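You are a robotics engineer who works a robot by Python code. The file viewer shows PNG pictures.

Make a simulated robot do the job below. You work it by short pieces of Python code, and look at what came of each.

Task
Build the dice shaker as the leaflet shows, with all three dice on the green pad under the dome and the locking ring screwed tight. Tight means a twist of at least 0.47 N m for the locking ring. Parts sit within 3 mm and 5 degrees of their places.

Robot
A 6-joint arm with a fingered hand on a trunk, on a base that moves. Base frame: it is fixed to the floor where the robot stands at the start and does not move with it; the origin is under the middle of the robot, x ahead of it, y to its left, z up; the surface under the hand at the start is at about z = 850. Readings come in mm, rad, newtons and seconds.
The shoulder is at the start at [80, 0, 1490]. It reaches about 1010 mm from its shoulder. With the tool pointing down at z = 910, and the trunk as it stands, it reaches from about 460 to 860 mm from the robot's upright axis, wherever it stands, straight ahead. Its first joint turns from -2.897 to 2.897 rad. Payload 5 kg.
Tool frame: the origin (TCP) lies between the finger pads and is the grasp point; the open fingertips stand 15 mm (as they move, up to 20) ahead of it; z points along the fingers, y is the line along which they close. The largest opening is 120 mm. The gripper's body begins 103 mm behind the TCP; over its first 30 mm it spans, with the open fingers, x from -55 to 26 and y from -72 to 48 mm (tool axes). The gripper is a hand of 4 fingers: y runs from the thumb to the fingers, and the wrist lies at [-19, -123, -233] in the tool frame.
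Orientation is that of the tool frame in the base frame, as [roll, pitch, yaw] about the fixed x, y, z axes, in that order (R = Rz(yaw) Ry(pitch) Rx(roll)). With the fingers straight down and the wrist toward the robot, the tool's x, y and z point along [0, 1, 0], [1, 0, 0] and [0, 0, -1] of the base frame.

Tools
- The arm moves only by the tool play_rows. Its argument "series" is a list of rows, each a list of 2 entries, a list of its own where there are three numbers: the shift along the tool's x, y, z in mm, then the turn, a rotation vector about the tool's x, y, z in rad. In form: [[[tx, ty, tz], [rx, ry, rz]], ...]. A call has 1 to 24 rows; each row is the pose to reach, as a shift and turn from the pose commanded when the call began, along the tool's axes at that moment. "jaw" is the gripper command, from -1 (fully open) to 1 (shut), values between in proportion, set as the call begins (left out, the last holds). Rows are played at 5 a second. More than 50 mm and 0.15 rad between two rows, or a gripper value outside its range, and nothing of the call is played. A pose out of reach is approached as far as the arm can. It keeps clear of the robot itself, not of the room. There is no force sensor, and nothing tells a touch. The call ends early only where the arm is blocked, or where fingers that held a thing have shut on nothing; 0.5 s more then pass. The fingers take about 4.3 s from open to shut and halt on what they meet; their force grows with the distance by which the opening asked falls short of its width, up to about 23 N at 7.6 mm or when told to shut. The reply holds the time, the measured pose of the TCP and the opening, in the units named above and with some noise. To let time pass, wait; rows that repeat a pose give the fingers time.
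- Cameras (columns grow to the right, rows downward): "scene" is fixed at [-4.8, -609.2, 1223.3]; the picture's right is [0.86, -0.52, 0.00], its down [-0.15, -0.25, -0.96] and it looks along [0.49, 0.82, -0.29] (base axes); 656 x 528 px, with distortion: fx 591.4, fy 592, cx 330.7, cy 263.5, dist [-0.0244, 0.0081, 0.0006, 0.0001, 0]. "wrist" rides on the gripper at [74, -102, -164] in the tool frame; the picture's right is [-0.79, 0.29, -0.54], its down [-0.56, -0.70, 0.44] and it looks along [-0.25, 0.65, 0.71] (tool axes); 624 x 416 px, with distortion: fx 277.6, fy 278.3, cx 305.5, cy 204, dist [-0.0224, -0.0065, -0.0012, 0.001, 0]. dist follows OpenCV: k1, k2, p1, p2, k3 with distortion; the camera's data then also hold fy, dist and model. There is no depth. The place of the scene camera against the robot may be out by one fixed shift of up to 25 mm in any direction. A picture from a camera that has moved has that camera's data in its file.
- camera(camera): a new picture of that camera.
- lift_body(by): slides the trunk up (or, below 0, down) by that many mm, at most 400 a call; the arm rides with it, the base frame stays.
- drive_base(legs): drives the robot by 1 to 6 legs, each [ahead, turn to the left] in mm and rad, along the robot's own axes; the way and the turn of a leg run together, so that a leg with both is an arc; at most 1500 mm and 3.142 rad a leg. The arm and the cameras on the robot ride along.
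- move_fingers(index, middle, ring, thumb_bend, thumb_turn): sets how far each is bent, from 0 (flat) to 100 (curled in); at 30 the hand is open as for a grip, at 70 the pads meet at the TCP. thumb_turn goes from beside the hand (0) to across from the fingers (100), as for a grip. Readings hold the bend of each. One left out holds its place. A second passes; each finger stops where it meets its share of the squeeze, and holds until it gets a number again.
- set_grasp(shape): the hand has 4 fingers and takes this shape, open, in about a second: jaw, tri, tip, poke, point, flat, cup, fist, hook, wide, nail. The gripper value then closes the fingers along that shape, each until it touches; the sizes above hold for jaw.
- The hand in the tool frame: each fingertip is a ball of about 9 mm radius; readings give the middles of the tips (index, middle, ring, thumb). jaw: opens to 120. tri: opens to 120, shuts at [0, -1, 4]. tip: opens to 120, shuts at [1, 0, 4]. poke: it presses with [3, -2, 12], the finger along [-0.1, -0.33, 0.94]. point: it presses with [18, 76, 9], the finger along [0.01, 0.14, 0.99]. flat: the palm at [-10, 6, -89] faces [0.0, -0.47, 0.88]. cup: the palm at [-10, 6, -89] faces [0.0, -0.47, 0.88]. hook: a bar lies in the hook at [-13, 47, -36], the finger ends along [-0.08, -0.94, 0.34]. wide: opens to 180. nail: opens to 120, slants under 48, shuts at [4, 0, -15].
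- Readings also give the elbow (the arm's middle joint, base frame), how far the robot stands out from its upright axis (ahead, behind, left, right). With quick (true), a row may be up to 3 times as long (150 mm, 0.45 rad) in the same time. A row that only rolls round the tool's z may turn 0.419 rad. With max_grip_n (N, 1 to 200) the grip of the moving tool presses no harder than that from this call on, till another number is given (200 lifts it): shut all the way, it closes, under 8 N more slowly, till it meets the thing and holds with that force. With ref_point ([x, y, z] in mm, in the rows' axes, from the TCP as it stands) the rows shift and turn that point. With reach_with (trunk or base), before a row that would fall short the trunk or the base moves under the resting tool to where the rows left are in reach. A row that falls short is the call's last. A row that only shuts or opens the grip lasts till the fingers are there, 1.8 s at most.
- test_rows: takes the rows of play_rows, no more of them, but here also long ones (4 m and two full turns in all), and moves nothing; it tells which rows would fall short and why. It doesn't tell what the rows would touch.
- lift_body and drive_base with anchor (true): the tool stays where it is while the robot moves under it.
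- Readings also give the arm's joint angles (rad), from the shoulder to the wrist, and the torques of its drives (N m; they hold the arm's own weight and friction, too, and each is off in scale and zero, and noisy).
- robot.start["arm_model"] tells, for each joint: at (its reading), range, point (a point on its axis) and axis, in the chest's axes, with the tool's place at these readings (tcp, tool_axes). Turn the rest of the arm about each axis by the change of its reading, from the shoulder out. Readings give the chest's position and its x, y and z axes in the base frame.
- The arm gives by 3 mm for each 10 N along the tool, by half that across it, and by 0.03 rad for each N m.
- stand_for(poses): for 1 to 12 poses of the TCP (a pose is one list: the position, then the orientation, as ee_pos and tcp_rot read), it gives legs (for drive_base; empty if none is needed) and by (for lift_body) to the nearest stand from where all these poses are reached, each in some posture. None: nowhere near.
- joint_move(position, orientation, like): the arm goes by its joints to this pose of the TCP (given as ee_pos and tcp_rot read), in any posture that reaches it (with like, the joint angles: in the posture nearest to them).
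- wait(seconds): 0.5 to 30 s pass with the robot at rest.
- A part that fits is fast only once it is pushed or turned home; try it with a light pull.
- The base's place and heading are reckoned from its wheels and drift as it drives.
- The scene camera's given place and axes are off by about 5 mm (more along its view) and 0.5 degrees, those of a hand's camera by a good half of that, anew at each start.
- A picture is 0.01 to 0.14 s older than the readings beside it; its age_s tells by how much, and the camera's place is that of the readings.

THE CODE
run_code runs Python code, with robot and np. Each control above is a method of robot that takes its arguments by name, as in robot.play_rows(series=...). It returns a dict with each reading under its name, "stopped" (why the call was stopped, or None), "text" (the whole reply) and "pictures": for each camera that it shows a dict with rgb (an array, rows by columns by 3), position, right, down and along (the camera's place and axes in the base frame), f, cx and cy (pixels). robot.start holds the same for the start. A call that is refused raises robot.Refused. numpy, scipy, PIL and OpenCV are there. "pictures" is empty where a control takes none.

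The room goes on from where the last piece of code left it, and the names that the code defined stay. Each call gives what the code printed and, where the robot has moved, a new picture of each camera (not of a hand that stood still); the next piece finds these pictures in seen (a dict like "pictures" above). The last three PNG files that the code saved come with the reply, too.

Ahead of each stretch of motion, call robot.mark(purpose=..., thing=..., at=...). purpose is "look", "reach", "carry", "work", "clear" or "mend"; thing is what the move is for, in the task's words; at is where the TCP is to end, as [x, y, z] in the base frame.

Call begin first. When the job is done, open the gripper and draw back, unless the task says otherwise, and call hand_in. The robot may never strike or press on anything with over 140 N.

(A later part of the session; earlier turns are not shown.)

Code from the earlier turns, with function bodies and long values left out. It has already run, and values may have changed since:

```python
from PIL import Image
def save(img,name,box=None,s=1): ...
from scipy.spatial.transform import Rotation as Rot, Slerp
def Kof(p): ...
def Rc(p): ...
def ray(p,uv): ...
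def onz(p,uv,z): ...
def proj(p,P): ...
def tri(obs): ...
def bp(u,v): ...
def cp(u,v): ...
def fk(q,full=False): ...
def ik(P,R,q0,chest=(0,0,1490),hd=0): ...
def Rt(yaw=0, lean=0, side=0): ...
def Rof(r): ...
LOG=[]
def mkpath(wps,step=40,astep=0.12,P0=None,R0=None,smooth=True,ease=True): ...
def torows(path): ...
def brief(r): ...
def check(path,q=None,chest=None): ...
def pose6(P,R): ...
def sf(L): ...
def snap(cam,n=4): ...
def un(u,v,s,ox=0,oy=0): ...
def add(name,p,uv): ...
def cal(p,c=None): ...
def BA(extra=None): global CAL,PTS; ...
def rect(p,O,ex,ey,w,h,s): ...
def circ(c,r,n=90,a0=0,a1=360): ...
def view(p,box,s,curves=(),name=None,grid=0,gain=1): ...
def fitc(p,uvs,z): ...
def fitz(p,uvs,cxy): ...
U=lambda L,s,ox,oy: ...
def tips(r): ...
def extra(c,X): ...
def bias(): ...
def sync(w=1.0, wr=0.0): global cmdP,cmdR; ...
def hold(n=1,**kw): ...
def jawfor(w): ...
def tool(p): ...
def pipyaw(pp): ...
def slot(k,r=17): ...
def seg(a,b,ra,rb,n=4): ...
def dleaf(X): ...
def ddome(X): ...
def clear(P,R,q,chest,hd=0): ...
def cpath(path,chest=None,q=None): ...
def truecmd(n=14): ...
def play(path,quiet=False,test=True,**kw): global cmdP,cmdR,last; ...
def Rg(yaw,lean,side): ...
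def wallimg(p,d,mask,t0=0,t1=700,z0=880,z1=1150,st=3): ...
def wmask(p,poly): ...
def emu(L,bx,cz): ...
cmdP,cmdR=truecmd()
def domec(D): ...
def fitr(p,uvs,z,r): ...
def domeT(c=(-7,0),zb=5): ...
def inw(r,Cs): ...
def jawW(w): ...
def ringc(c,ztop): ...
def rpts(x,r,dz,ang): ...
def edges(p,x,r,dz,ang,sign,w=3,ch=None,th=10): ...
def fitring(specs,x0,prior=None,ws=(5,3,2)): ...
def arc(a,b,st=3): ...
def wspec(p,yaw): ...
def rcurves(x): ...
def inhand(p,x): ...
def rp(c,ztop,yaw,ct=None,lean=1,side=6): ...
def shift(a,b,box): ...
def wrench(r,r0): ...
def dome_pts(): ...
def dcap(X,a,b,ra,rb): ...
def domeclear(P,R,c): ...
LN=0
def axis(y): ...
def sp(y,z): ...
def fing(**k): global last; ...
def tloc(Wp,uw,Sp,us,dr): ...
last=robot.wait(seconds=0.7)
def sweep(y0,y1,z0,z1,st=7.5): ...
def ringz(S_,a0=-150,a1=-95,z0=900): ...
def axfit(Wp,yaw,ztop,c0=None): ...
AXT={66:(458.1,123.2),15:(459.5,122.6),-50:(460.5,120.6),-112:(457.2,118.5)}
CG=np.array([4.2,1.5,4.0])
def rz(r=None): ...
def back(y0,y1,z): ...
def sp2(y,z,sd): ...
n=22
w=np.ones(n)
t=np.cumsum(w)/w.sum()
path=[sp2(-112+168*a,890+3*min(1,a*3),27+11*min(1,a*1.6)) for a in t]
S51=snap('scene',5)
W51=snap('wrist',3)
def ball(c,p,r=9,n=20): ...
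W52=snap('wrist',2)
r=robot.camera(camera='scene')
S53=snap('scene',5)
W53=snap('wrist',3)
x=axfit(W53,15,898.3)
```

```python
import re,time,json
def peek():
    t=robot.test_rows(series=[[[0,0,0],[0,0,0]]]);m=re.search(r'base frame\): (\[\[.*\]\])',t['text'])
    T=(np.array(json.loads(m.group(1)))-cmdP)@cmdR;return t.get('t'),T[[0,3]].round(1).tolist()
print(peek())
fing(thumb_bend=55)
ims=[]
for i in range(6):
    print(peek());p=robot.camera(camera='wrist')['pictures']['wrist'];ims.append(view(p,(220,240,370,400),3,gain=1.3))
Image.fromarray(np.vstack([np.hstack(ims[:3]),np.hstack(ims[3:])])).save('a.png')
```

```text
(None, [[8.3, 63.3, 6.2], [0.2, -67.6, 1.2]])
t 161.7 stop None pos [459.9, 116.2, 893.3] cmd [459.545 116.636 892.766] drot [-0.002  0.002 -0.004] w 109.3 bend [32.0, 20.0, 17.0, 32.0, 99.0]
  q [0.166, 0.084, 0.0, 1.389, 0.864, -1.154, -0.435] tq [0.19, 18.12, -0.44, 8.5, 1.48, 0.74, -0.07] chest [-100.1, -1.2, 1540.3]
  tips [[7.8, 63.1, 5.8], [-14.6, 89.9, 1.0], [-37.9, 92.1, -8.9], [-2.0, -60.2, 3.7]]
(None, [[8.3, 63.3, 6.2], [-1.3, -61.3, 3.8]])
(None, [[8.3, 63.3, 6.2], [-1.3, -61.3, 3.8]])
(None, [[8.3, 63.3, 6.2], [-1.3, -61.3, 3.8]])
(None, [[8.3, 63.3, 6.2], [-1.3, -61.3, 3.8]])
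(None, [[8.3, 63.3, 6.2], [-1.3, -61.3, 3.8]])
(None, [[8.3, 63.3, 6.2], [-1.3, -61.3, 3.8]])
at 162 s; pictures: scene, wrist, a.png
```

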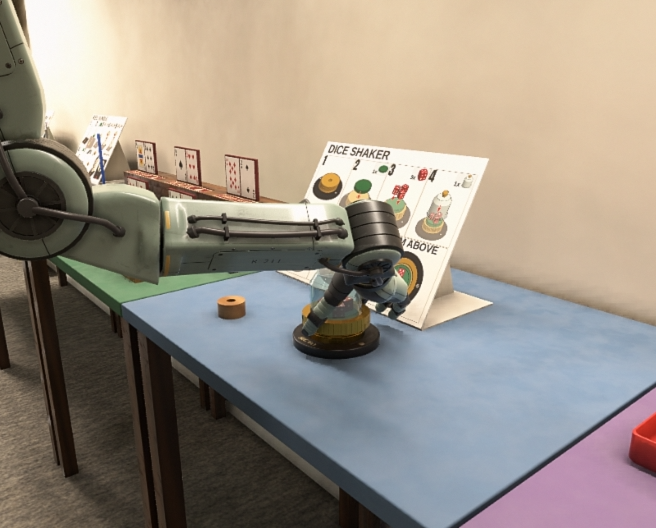

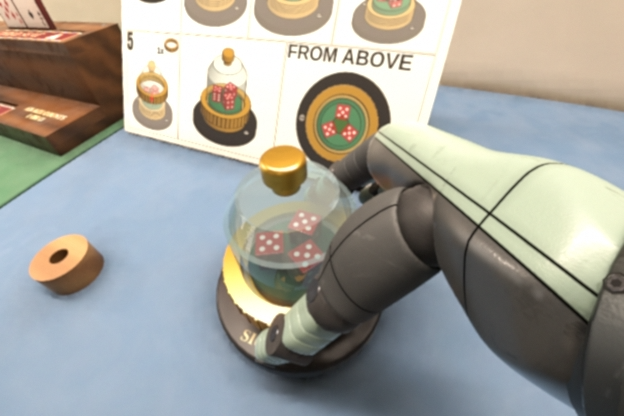

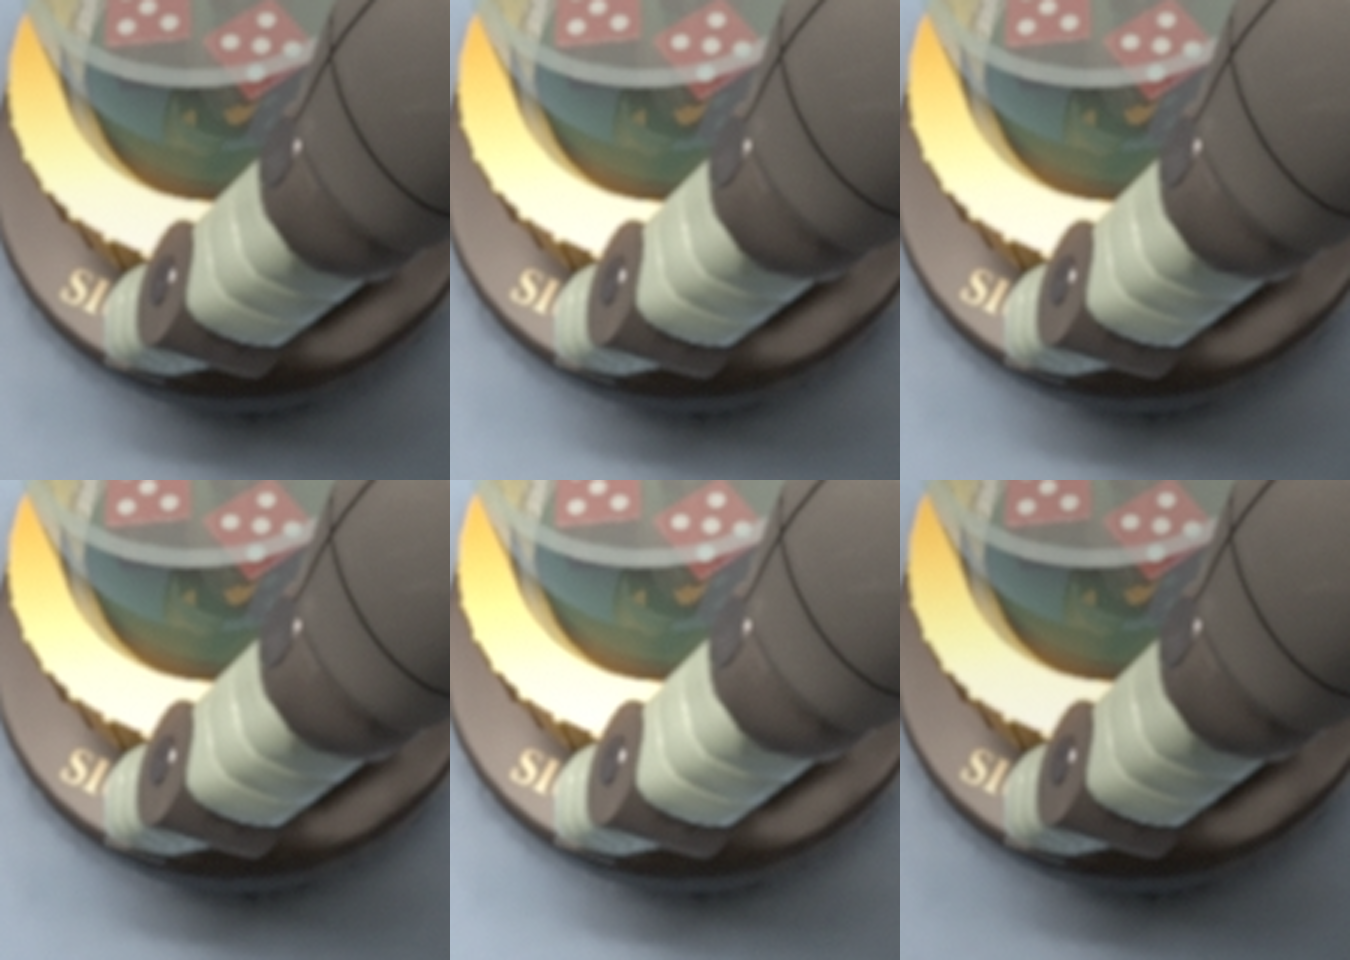

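```python
AXT[15]=(459.7,121.6)
CG=np.array([5,2.0,4.]);SD=28
robot.mark(purpose='mend',thing='locking ring',at=sp(15,893.8)[0].tolist())
free15=LOG[-2]
play(mkpath([sp(15,893.8)],astep=0.07),jaw=jawW(96),max_grip_n=12)
hold(1,jaw=jawW(96))
S54=snap('scene',5);W54=snap('wrist',3);print(last['shape'],tips(last))
x=axfit(W54,15,898.4)
view(W54,(190,140,390,390),4,name='a.png')
view(S54,(270,215,410,365),8,[ball(c,S54) for c in tips(last)],name='b.png',gain=1.4)
```

```text
t 163.0 stop None pos [458.8, 114.6, 895.8] cmd [459.397 115.004 894.984] drot [-0.004 -0.     0.001] w 105.2 bend [36.0, 38.0, 38.0, 33.0, 98.0]
  q [0.096, 0.04, 0.0, 1.52, 0.675, -1.115, -0.361] tq [-0.14, 17.73, -0.34, 8.85, 1.44, 0.78, -0.03] chest [-100.0, -1.2, 1540.3]
  tips [[7.4, 60.2, 4.6], [-14.5, 58.6, 5.5], [-36.0, 57.6, 0.3], [0.0, -60.7, 4.6]]
t 163.6 stop None pos [459.3, 114.6, 895.8] cmd [459.397 115.004 894.984] drot [-0.002  0.     0.001] w 104.2 bend [37.0, 39.0, 41.0, 33.0, 98.0]
  q [0.096, 0.042, 0.0, 1.518, 0.675, -1.117, -0.361] tq [-0.11, 16.4, -0.66, 8.76, 1.33, 0.54, 0.03] chest [-99.7, -1.2, 1540.3]
  tips [[8.2, 59.1, 4.6], [-14.0, 55.7, 5.6], [-36.2, 52.8, -0.6], [-0.3, -60.1, 5.3]]
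wide [[513.937 139.013 895.541]
 [515.617 119.634 884.27 ]
 [518.657  97.131 879.362]
 [400.681 101.144 891.007]]
fit [459.94 122.94 898.4 ] tilt deg [-0.  0.] n [39] med 0.2
ring off world [0.137 0.055] tool [0.015 0.147] => cmd axis [459.837 121.655]
at 164 s; pictures: scene, wrist, a.png, b.png
```

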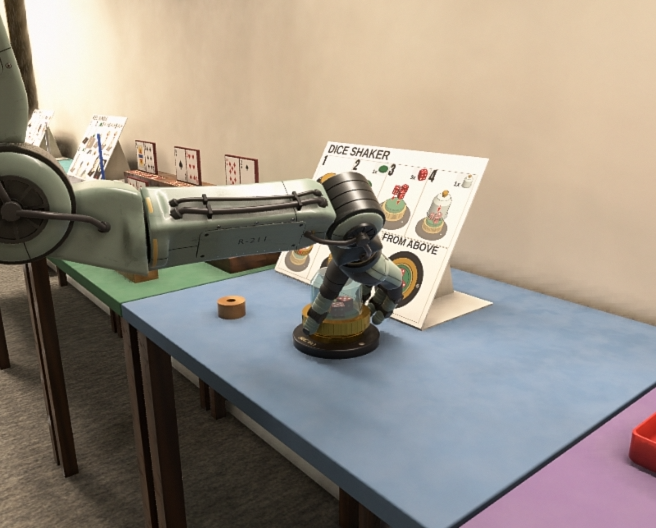

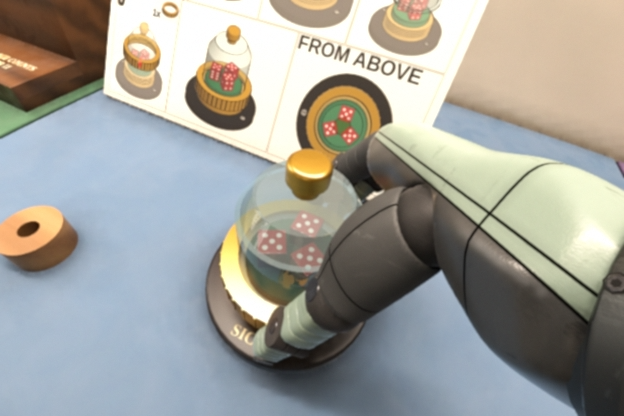

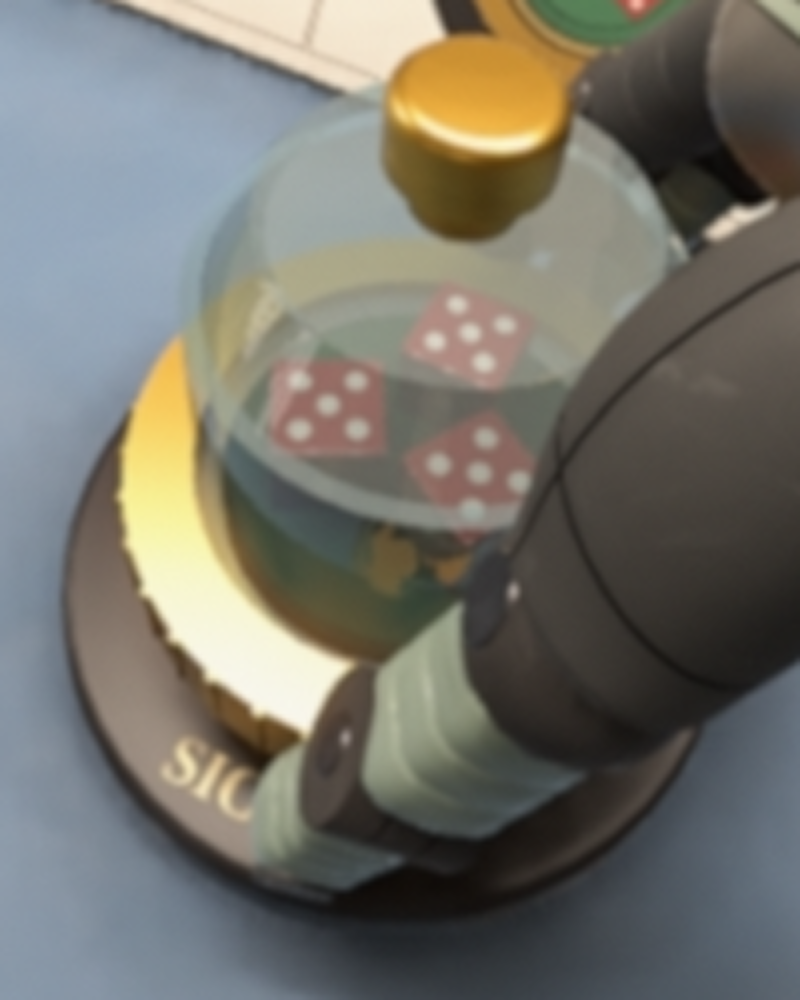

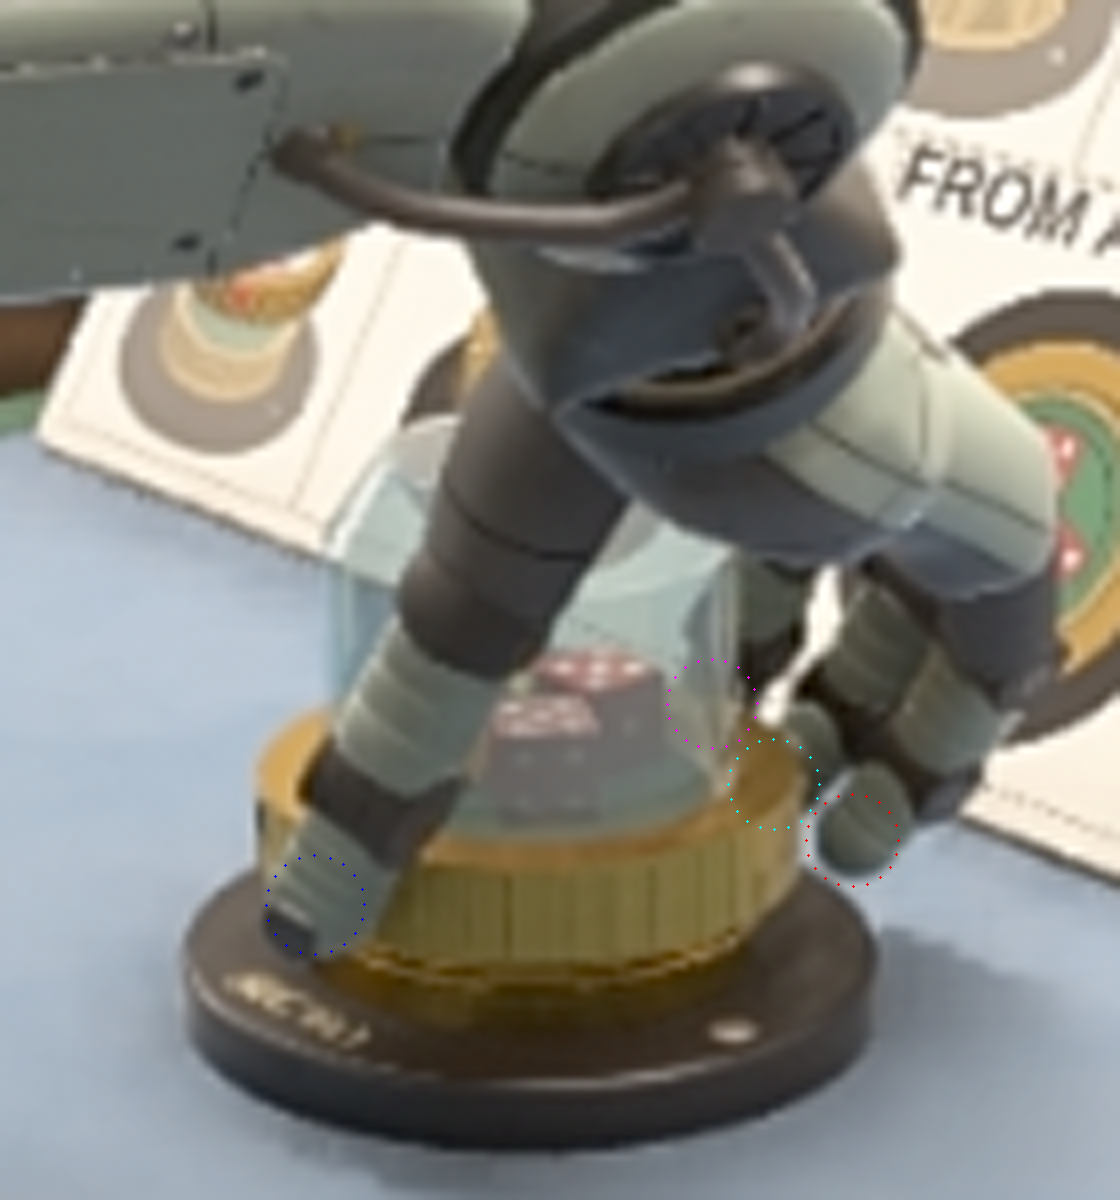

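```python
robot.mark(purpose='work',thing='locking ring',at=sp(-114,893.3)[0].tolist())
play(sweep(15,-114,893.8,893.3,8.2))
S55=snap('scene',5);W55=snap('wrist',3);print(rz(),tips(last))
x=axfit(W55,-114,897.3);print(ringz(S55,-80,-50,897.3))
Image.fromarray(np.hstack([view(W_,(190,140,390,390),4) for W_ in (W54,W55)])).save('a.png')
view(S55,(270,215,410,365),8,[ball(c,S55) for c in tips(last)],name='b.png',gain=1.4)
```

```text
t 167.3 stop None pos [451.6, 122.6, 893.6] cmd [452.665 121.987 894.484] drot [-0.004 -0.005  0.002] w 104.0 bend [37.0, 39.0, 41.0, 33.0, 98.0]
  q [-0.618, 0.311, 0.0, 1.157, -0.712, -1.822, 2.717] tq [0.78, 22.86, -0.55, 7.05, -1.74, -0.33, 0.05] chest [-100.2, -0.0, 1540.7]
  tips [[6.9, 56.4, 5.2], [-14.3, 55.4, 4.9], [-36.2, 52.8, -0.6], [0.7, -60.9, 5.2]]
0.0021268722548657363 [[436.58   67.568 892.381]
 [419.79   76.079 882.573]
 [400.828  87.308 877.006]
 [479.072 177.033 889.271]]
fit [457.72 117.6  897.3 ] tilt deg [0. 0.] n [45] med 0.37
ring off world [0.111 0.739] tool [-0.175 -0.721] => cmd axis [457.711 118.339]
[(897.9, 15), (879.61, 15)]
at 167 s; pictures: scene, wrist, a.png, b.png
```

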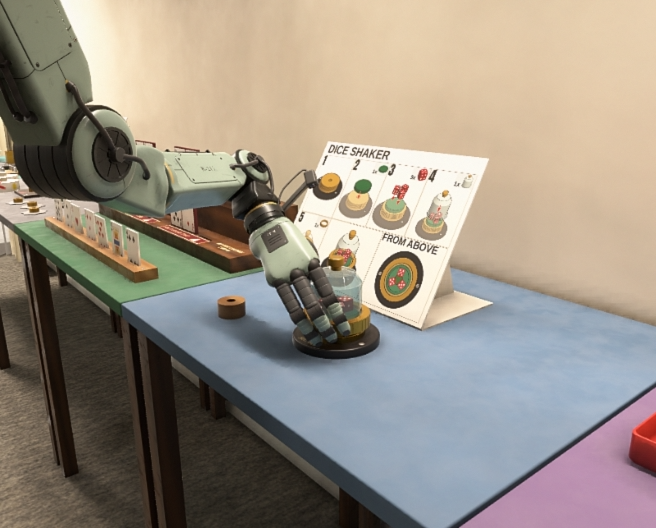

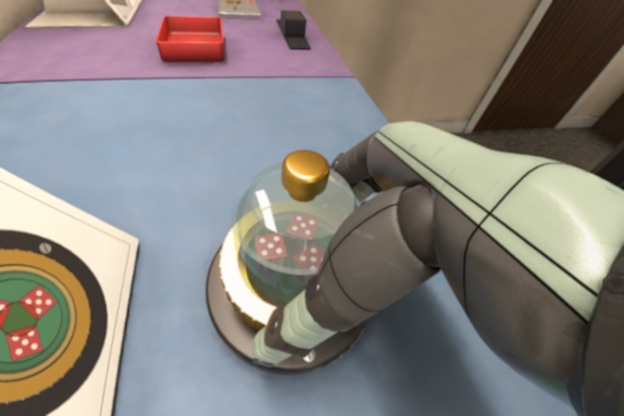

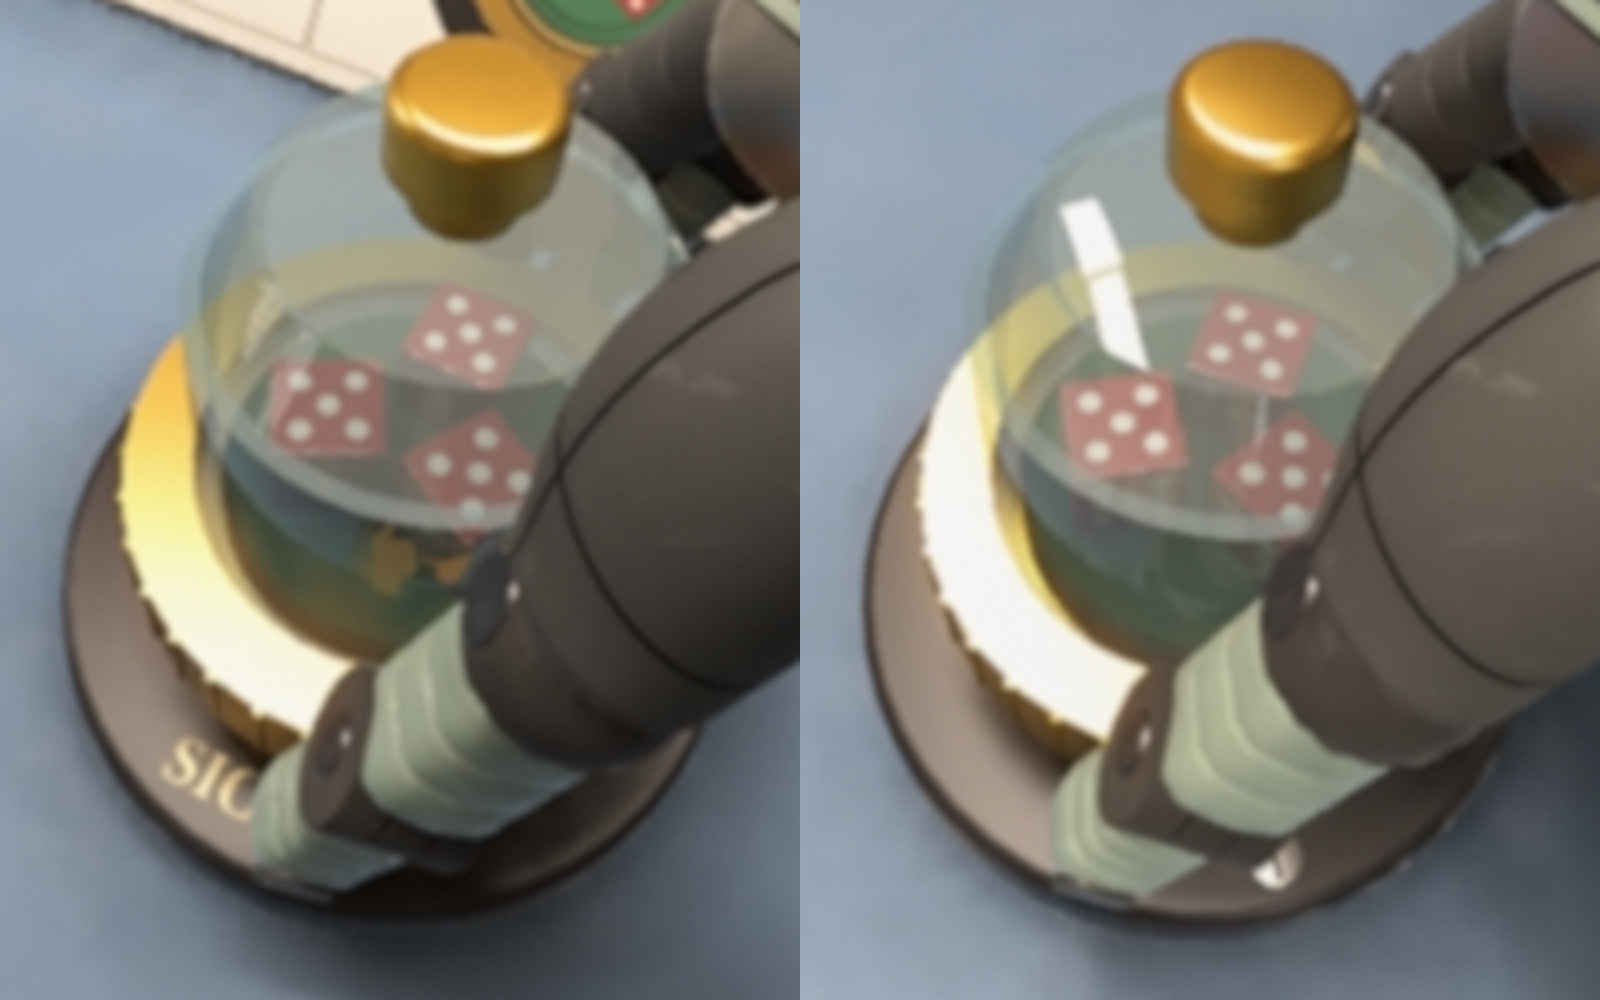

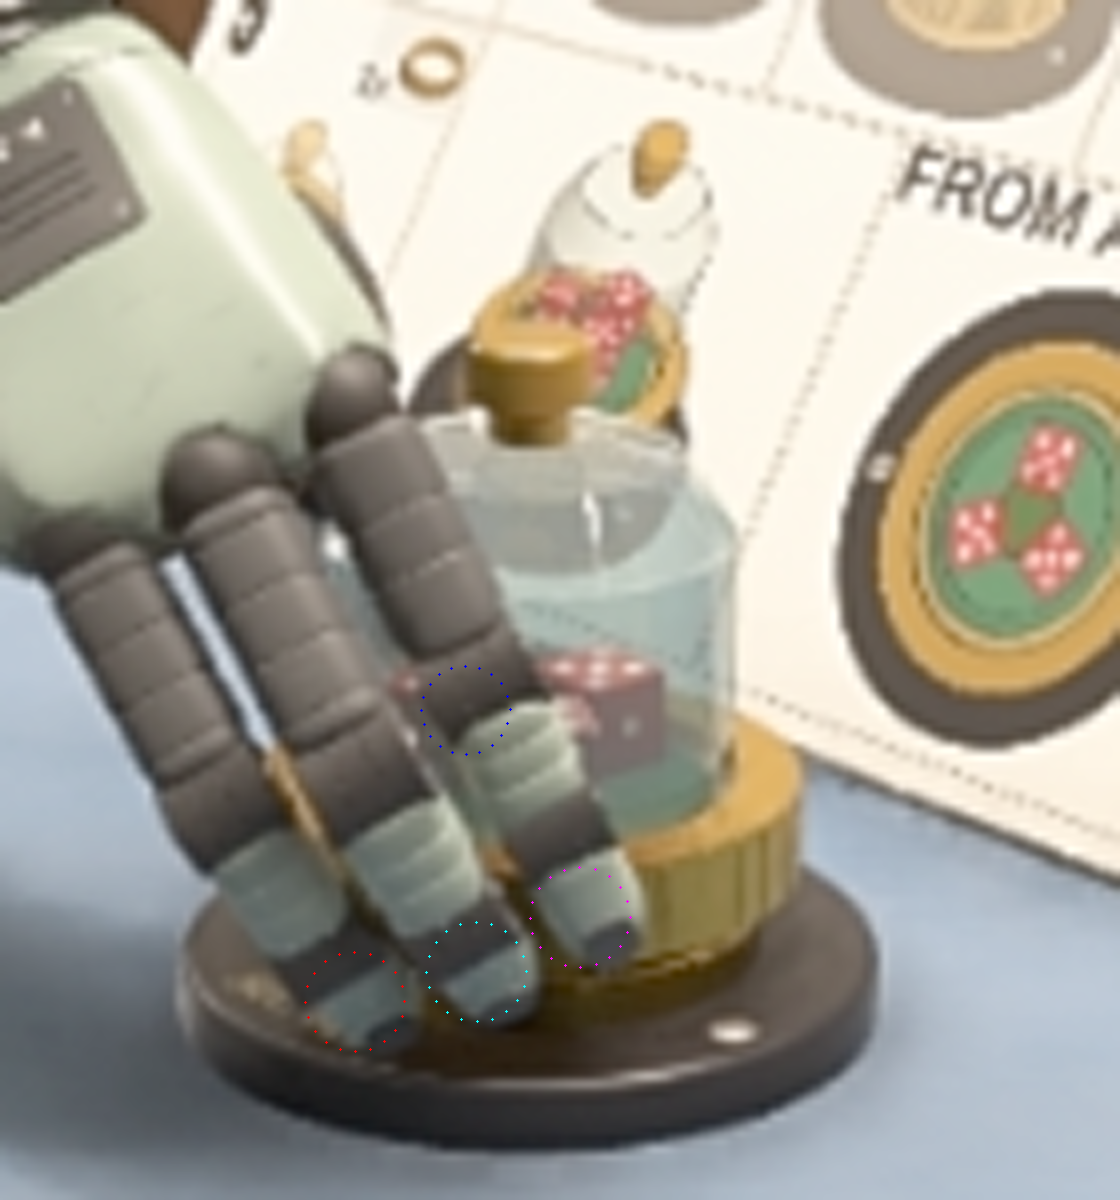

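```python
AXT[-112]=(457.7,118.2)
def back(y0,y1,z0,z1):
    robot.mark(purpose='reach',thing='locking ring',at=sp(y1,z1)[0].tolist())
    return play([(cmdP.copy(),cmdR.copy())]+sweep(y0,y1,z0,z1,8.2),jaw=jawW(122))
free64=back(-114,64,893.3,892.6)
S56=snap('scene',6);W56=snap('wrist',3)
print(ringz(S56,-160,-125,897.3));x=axfit(W56,64,897.2)
view(W56,(190,140,390,390),4,name='a.png')
view(S56,(270,215,410,365),8,name='b.png',gain=1.4)
```

```text
t 173.6 stop None pos [463.1, 120.2, 894.7] cmd [462.979 118.704 893.784] drot [0.003 0.    0.004] w 121.8 bend [30.0, 30.0, 30.0, 33.0, 97.0]
  q [0.084, 0.469, 0.0, 0.906, 0.773, -1.571, -1.121] tq [0.27, 26.98, -0.2, 7.47, 1.53, -0.19, 0.06] chest [-100.2, -0.4, 1540.7]
  tips [[8.7, 68.7, 3.9], [-15.4, 70.1, 4.1], [-35.7, 70.1, -1.4], [-0.2, -71.3, 1.7]]
[(897.65, 18), (879.07, 18)]
fit [456.67 124.17 897.2 ] tilt deg [0. 0.] n [44] med 0.22
ring off world [ 0.39  -0.389] tool [-0.458 -0.181] => cmd axis [458.59  122.871]
at 174 s; pictures: scene, wrist, a.png, b.png
```

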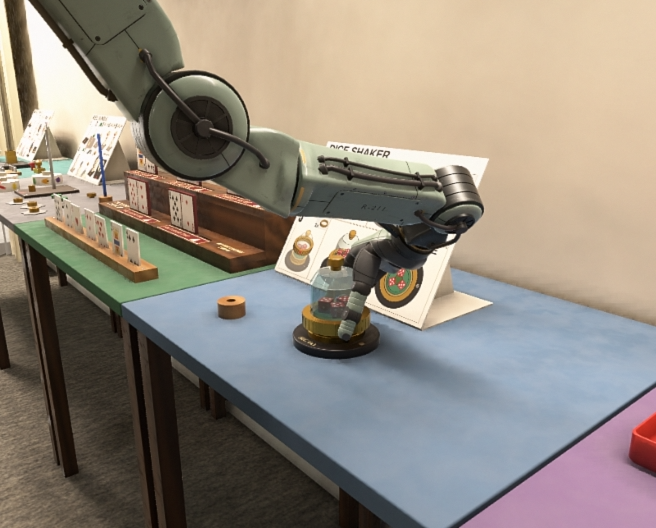

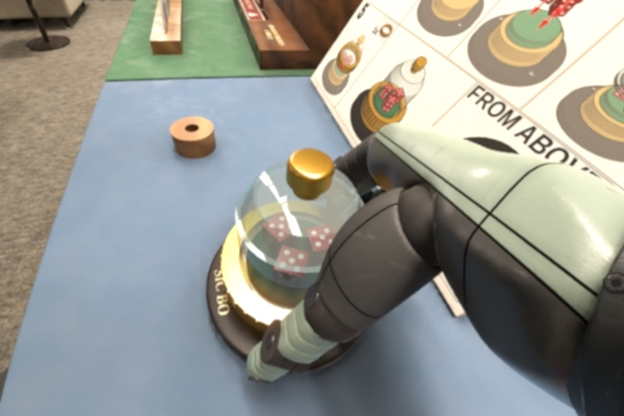

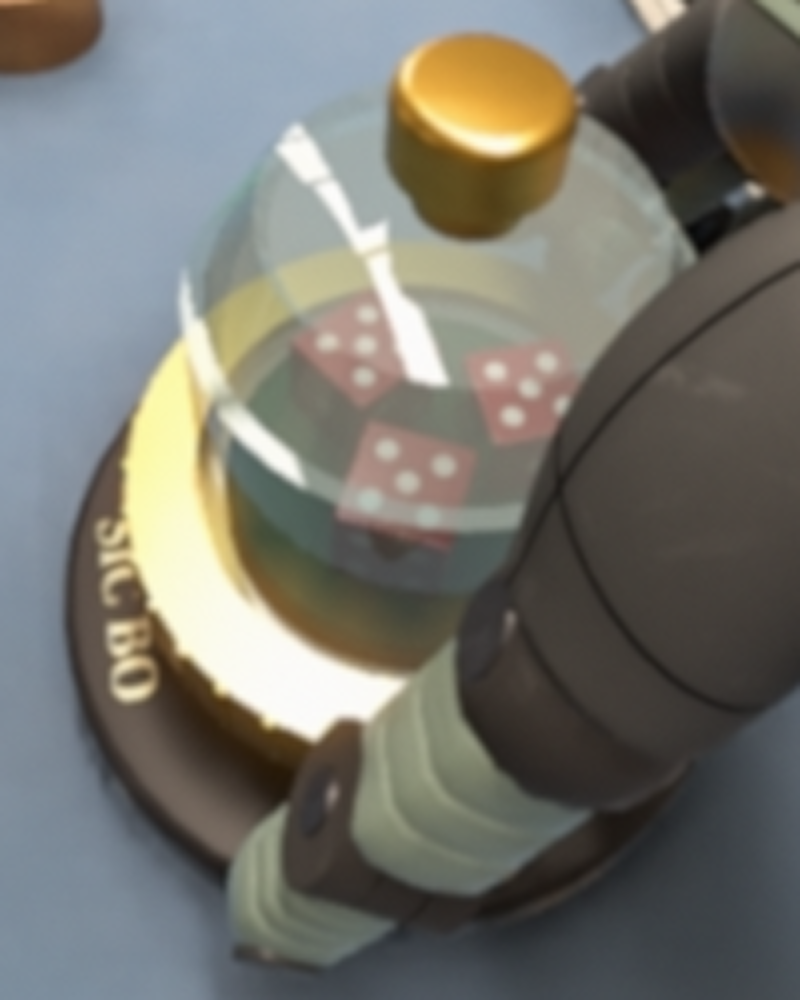

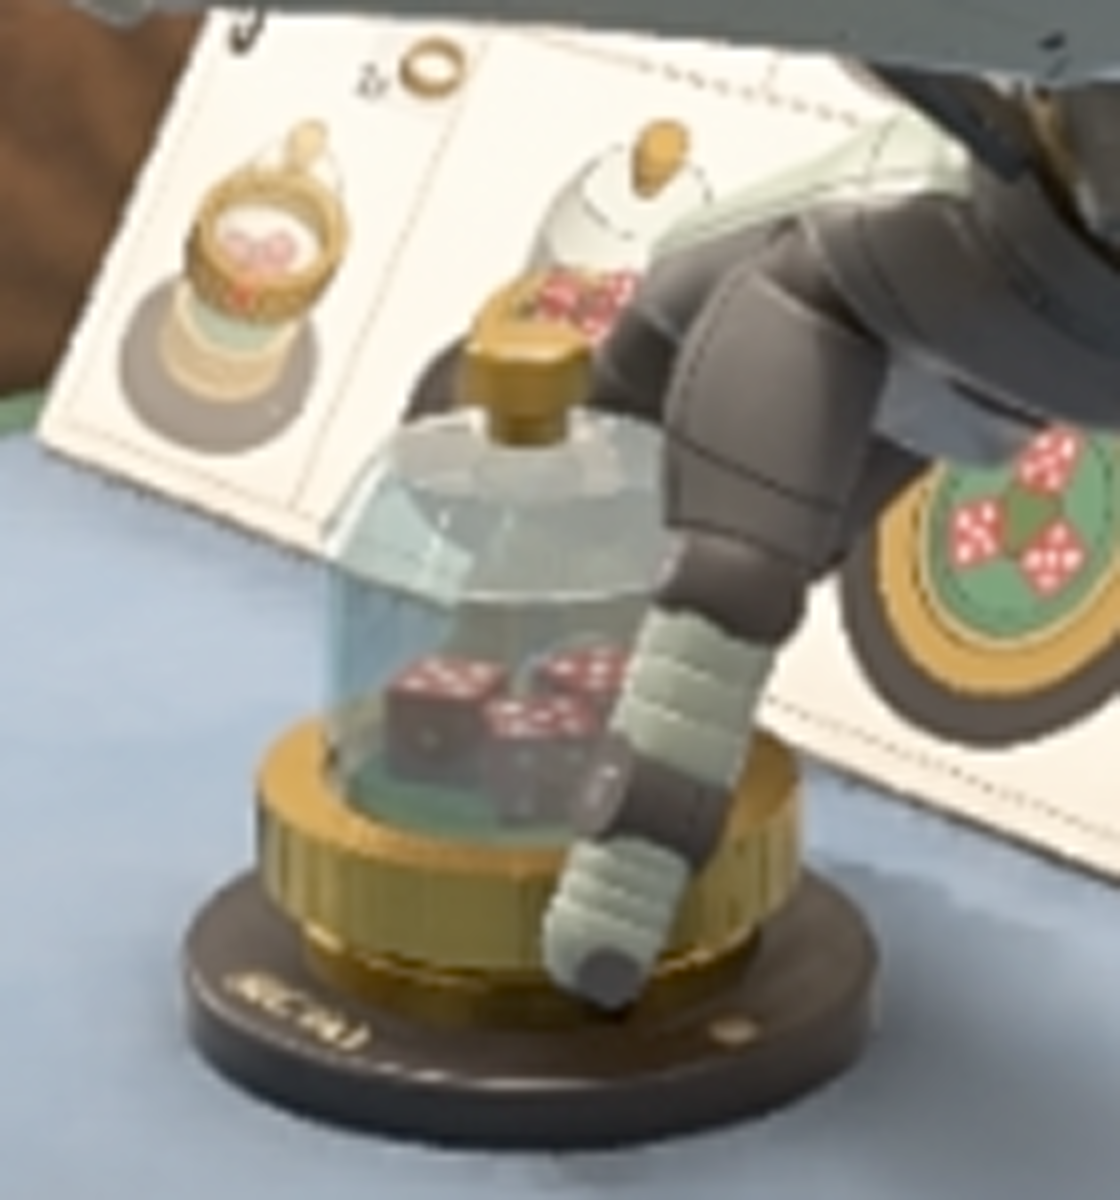

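```python
def stroke(y0,y1,z0,z1):
    robot.mark(purpose='work',thing='locking ring',at=sp(y1,z1)[0].tolist())
    hold(1,jaw=jawW(96));Wa=snap('wrist',2)
    play(sweep(y0,y1,z0,z1,8.2));Wb=snap('wrist',2);print('rz',rz())
    Image.fromarray(np.hstack([view(W_,(190,140,390,390),4) for W_ in (Wa,Wb)])).save('a.png')
    return Wa,Wb
W57,W58=stroke(64,-114,892.6,892.4)
S58=snap('scene',5);print(ringz(S58,-80,-50,896.3))
view(S58,(270,215,410,365),8,name='b.png',gain=1.4)
```

```text
t 175.1 stop None pos [461.5, 118.1, 893.1] cmd [462.979 118.704 893.784] drot [-0.003  0.003  0.002] w 101.6 bend [36.0, 38.0, 39.0, 36.0, 98.0]
  q [0.084, 0.468, 0.0, 0.908, 0.768, -1.569, -1.117] tq [-0.92, 29.25, -0.59, 8.32, 2.69, 0.08, 0.09] chest [-99.8, 0.4, 1539.7]
  tips [[7.9, 59.2, 5.2], [-13.7, 58.1, 5.9], [-36.2, 56.0, -0.2], [-0.1, -58.8, 4.1]]
t 180.3 stop None pos [452.9, 123.0, 893.1] cmd [452.765 122.587 893.584] drot [-0.001 -0.001 -0.002] w 102.1 bend [36.0, 37.0, 39.0, 36.0, 98.0]
  q [-0.618, 0.319, 0.0, 1.141, -0.709, -1.82, 2.723] tq [-0.03, 22.65, -0.47, 6.95, -1.92, -1.26, 0.15] chest [-98.1, 0.0, 1539.5]
  tips [[7.9, 59.2, 5.2], [-13.7, 58.1, 5.9], [-36.2, 56.0, -0.2], [0.6, -58.2, 4.1]]
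rz -0.002399555314635979
[(896.61, 15), (878.25, 13)]
at 180 s; pictures: scene, wrist, a.png, b.png
```

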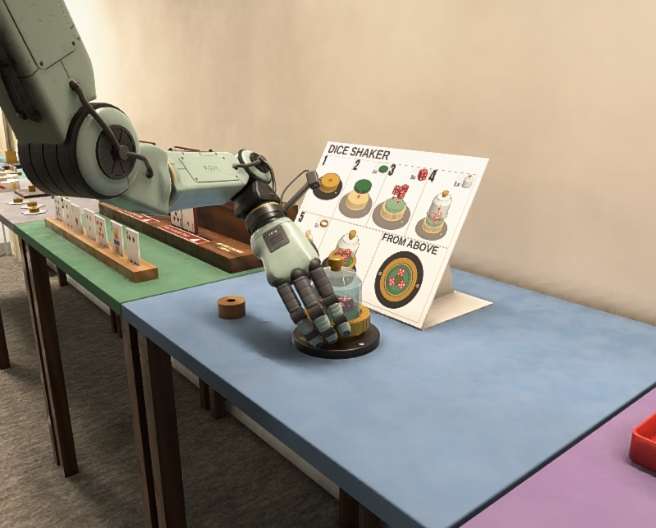

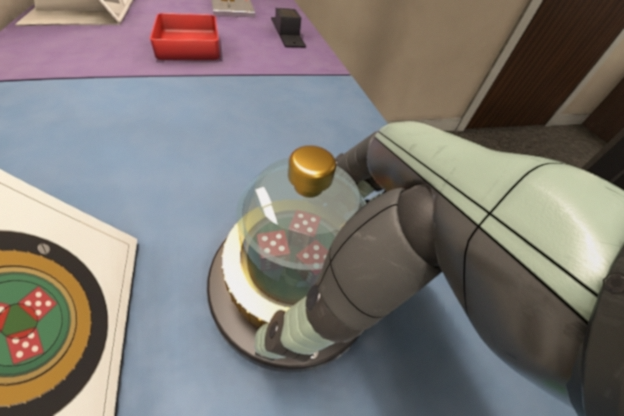

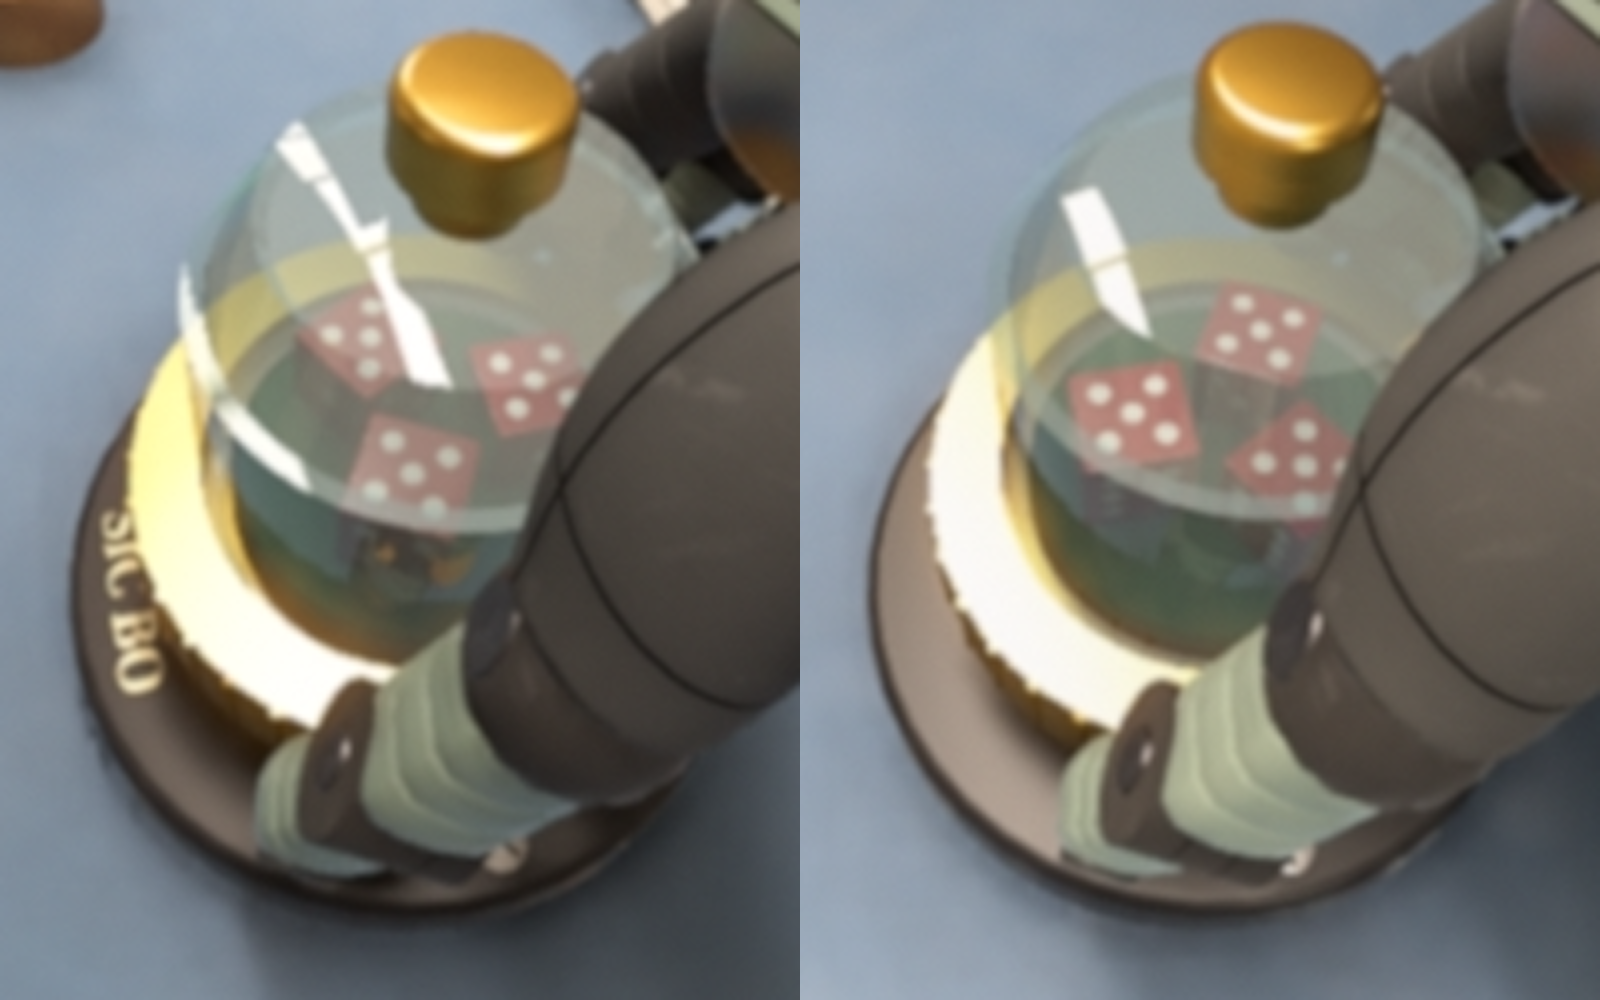

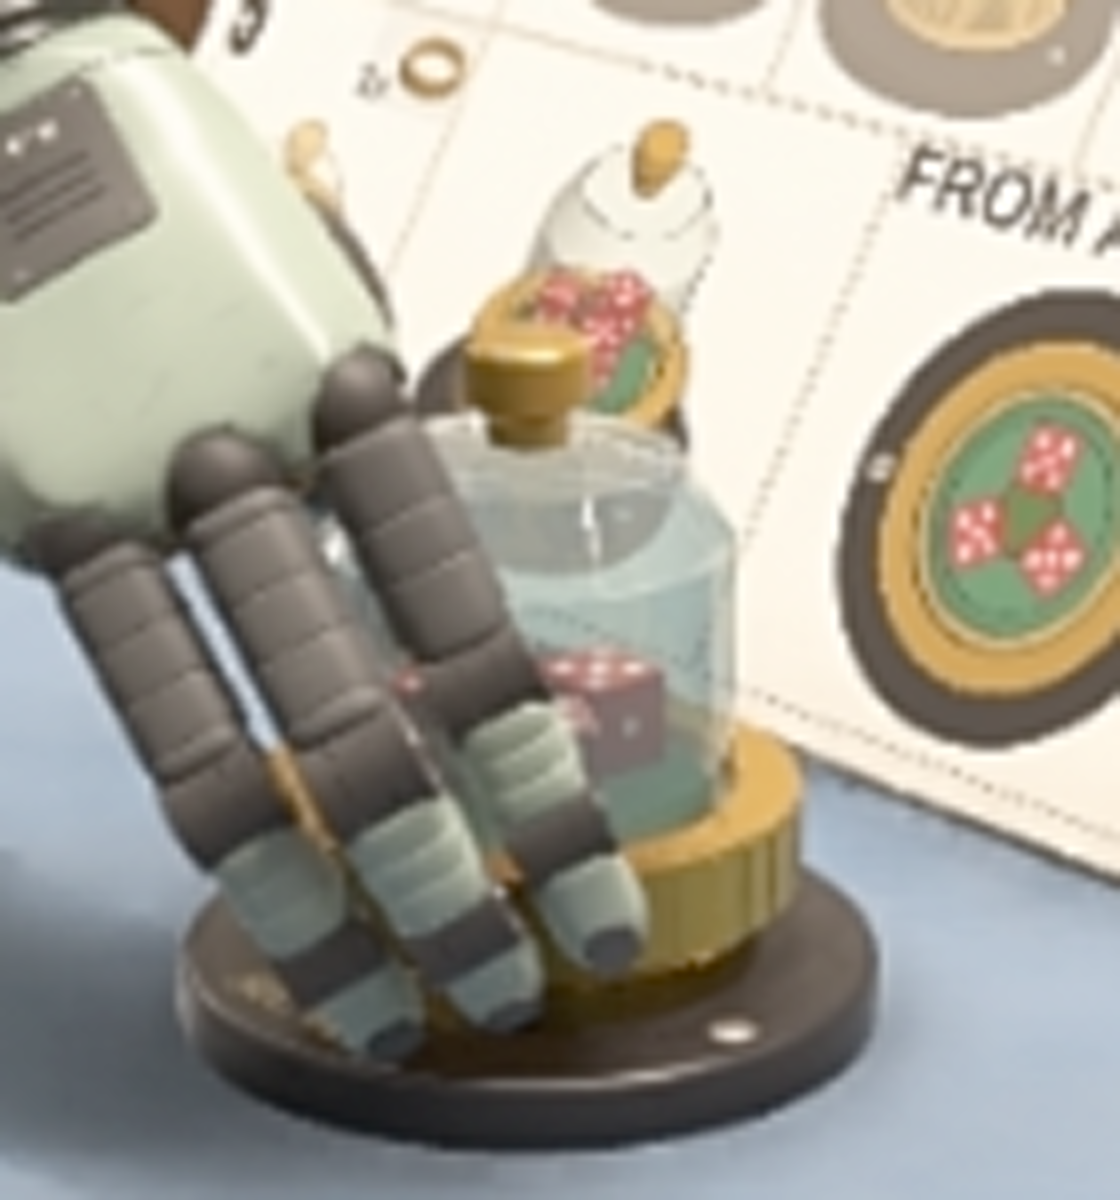

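```python
free64=back(-114,64,892.4,891.3)
S59=snap('scene',6);print(ringz(S59,-160,-125,896))
W59,W60=stroke(64,-114,891.3,891.0)
S60=snap('scene',5);print(ringz(S60,-80,-50,895))
view(S60,(270,215,410,365),8,name='b.png',gain=1.4);print(tips(last))
```

```text
t 186.8 stop None pos [463.0, 118.7, 892.3] cmd [462.979 118.704 892.484] drot [0.    0.004 0.006] w 122.2 bend [30.0, 30.0, 30.0, 33.0, 97.0]
  q [0.084, 0.473, 0.0, 0.897, 0.77, -1.567, -1.122] tq [0.02, 27.42, -0.26, 7.37, 1.5, -0.2, 0.05] chest [-100.3, -1.5, 1539.9]
  tips [[8.0, 69.8, 3.3], [-14.8, 69.7, 4.4], [-36.1, 70.3, 0.2], [0.6, -70.8, 1.4]]
[(896.26, 18), (876.25, 18)]
t 188.2 stop None pos [461.8, 118.5, 892.8] cmd [462.979 118.704 892.484] drot [-0.002  0.005  0.002] w 100.3 bend [37.0, 37.0, 40.0, 36.0, 98.0]
  q [0.086, 0.471, 0.0, 0.901, 0.768, -1.566, -1.119] tq [-1.08, 28.21, -0.23, 7.89, 2.21, -0.03, 0.01] chest [-100.4, -1.7, 1539.9]
  tips [[7.9, 58.9, 5.5], [-14.5, 58.1, 3.7], [-36.3, 54.8, 0.2], [-0.3, -58.6, 3.8]]
t 193.1 stop None pos [453.3, 123.8, 892.0] cmd [452.765 122.587 892.184] drot [-0.001  0.002  0.001] w 98.6 bend [37.0, 37.0, 40.0, 38.0, 98.0]
  q [-0.616, 0.319, 0.0, 1.14, -0.709, -1.817, 2.719] tq [1.04, 23.78, -0.18, 7.22, -1.83, -0.85, 0.14] chest [-98.8, -0.5, 1539.9]
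  tips [[7.9, 58.9, 5.5], [-15.4, 58.2, 4.7], [-35.8, 54.4, 0.4], [0.7, -59.0, 2.8]]
rz 0.0011325041332503625
[(895.06, 15), (876.8, 15)]
[[438.137  66.087 890.919]
 [419.253  75.219 880.721]
 [402.474  86.816 874.97 ]
 [478.998 176.941 889.77 ]]
at 193 s; pictures: scene, wrist, a.png, b.png
```

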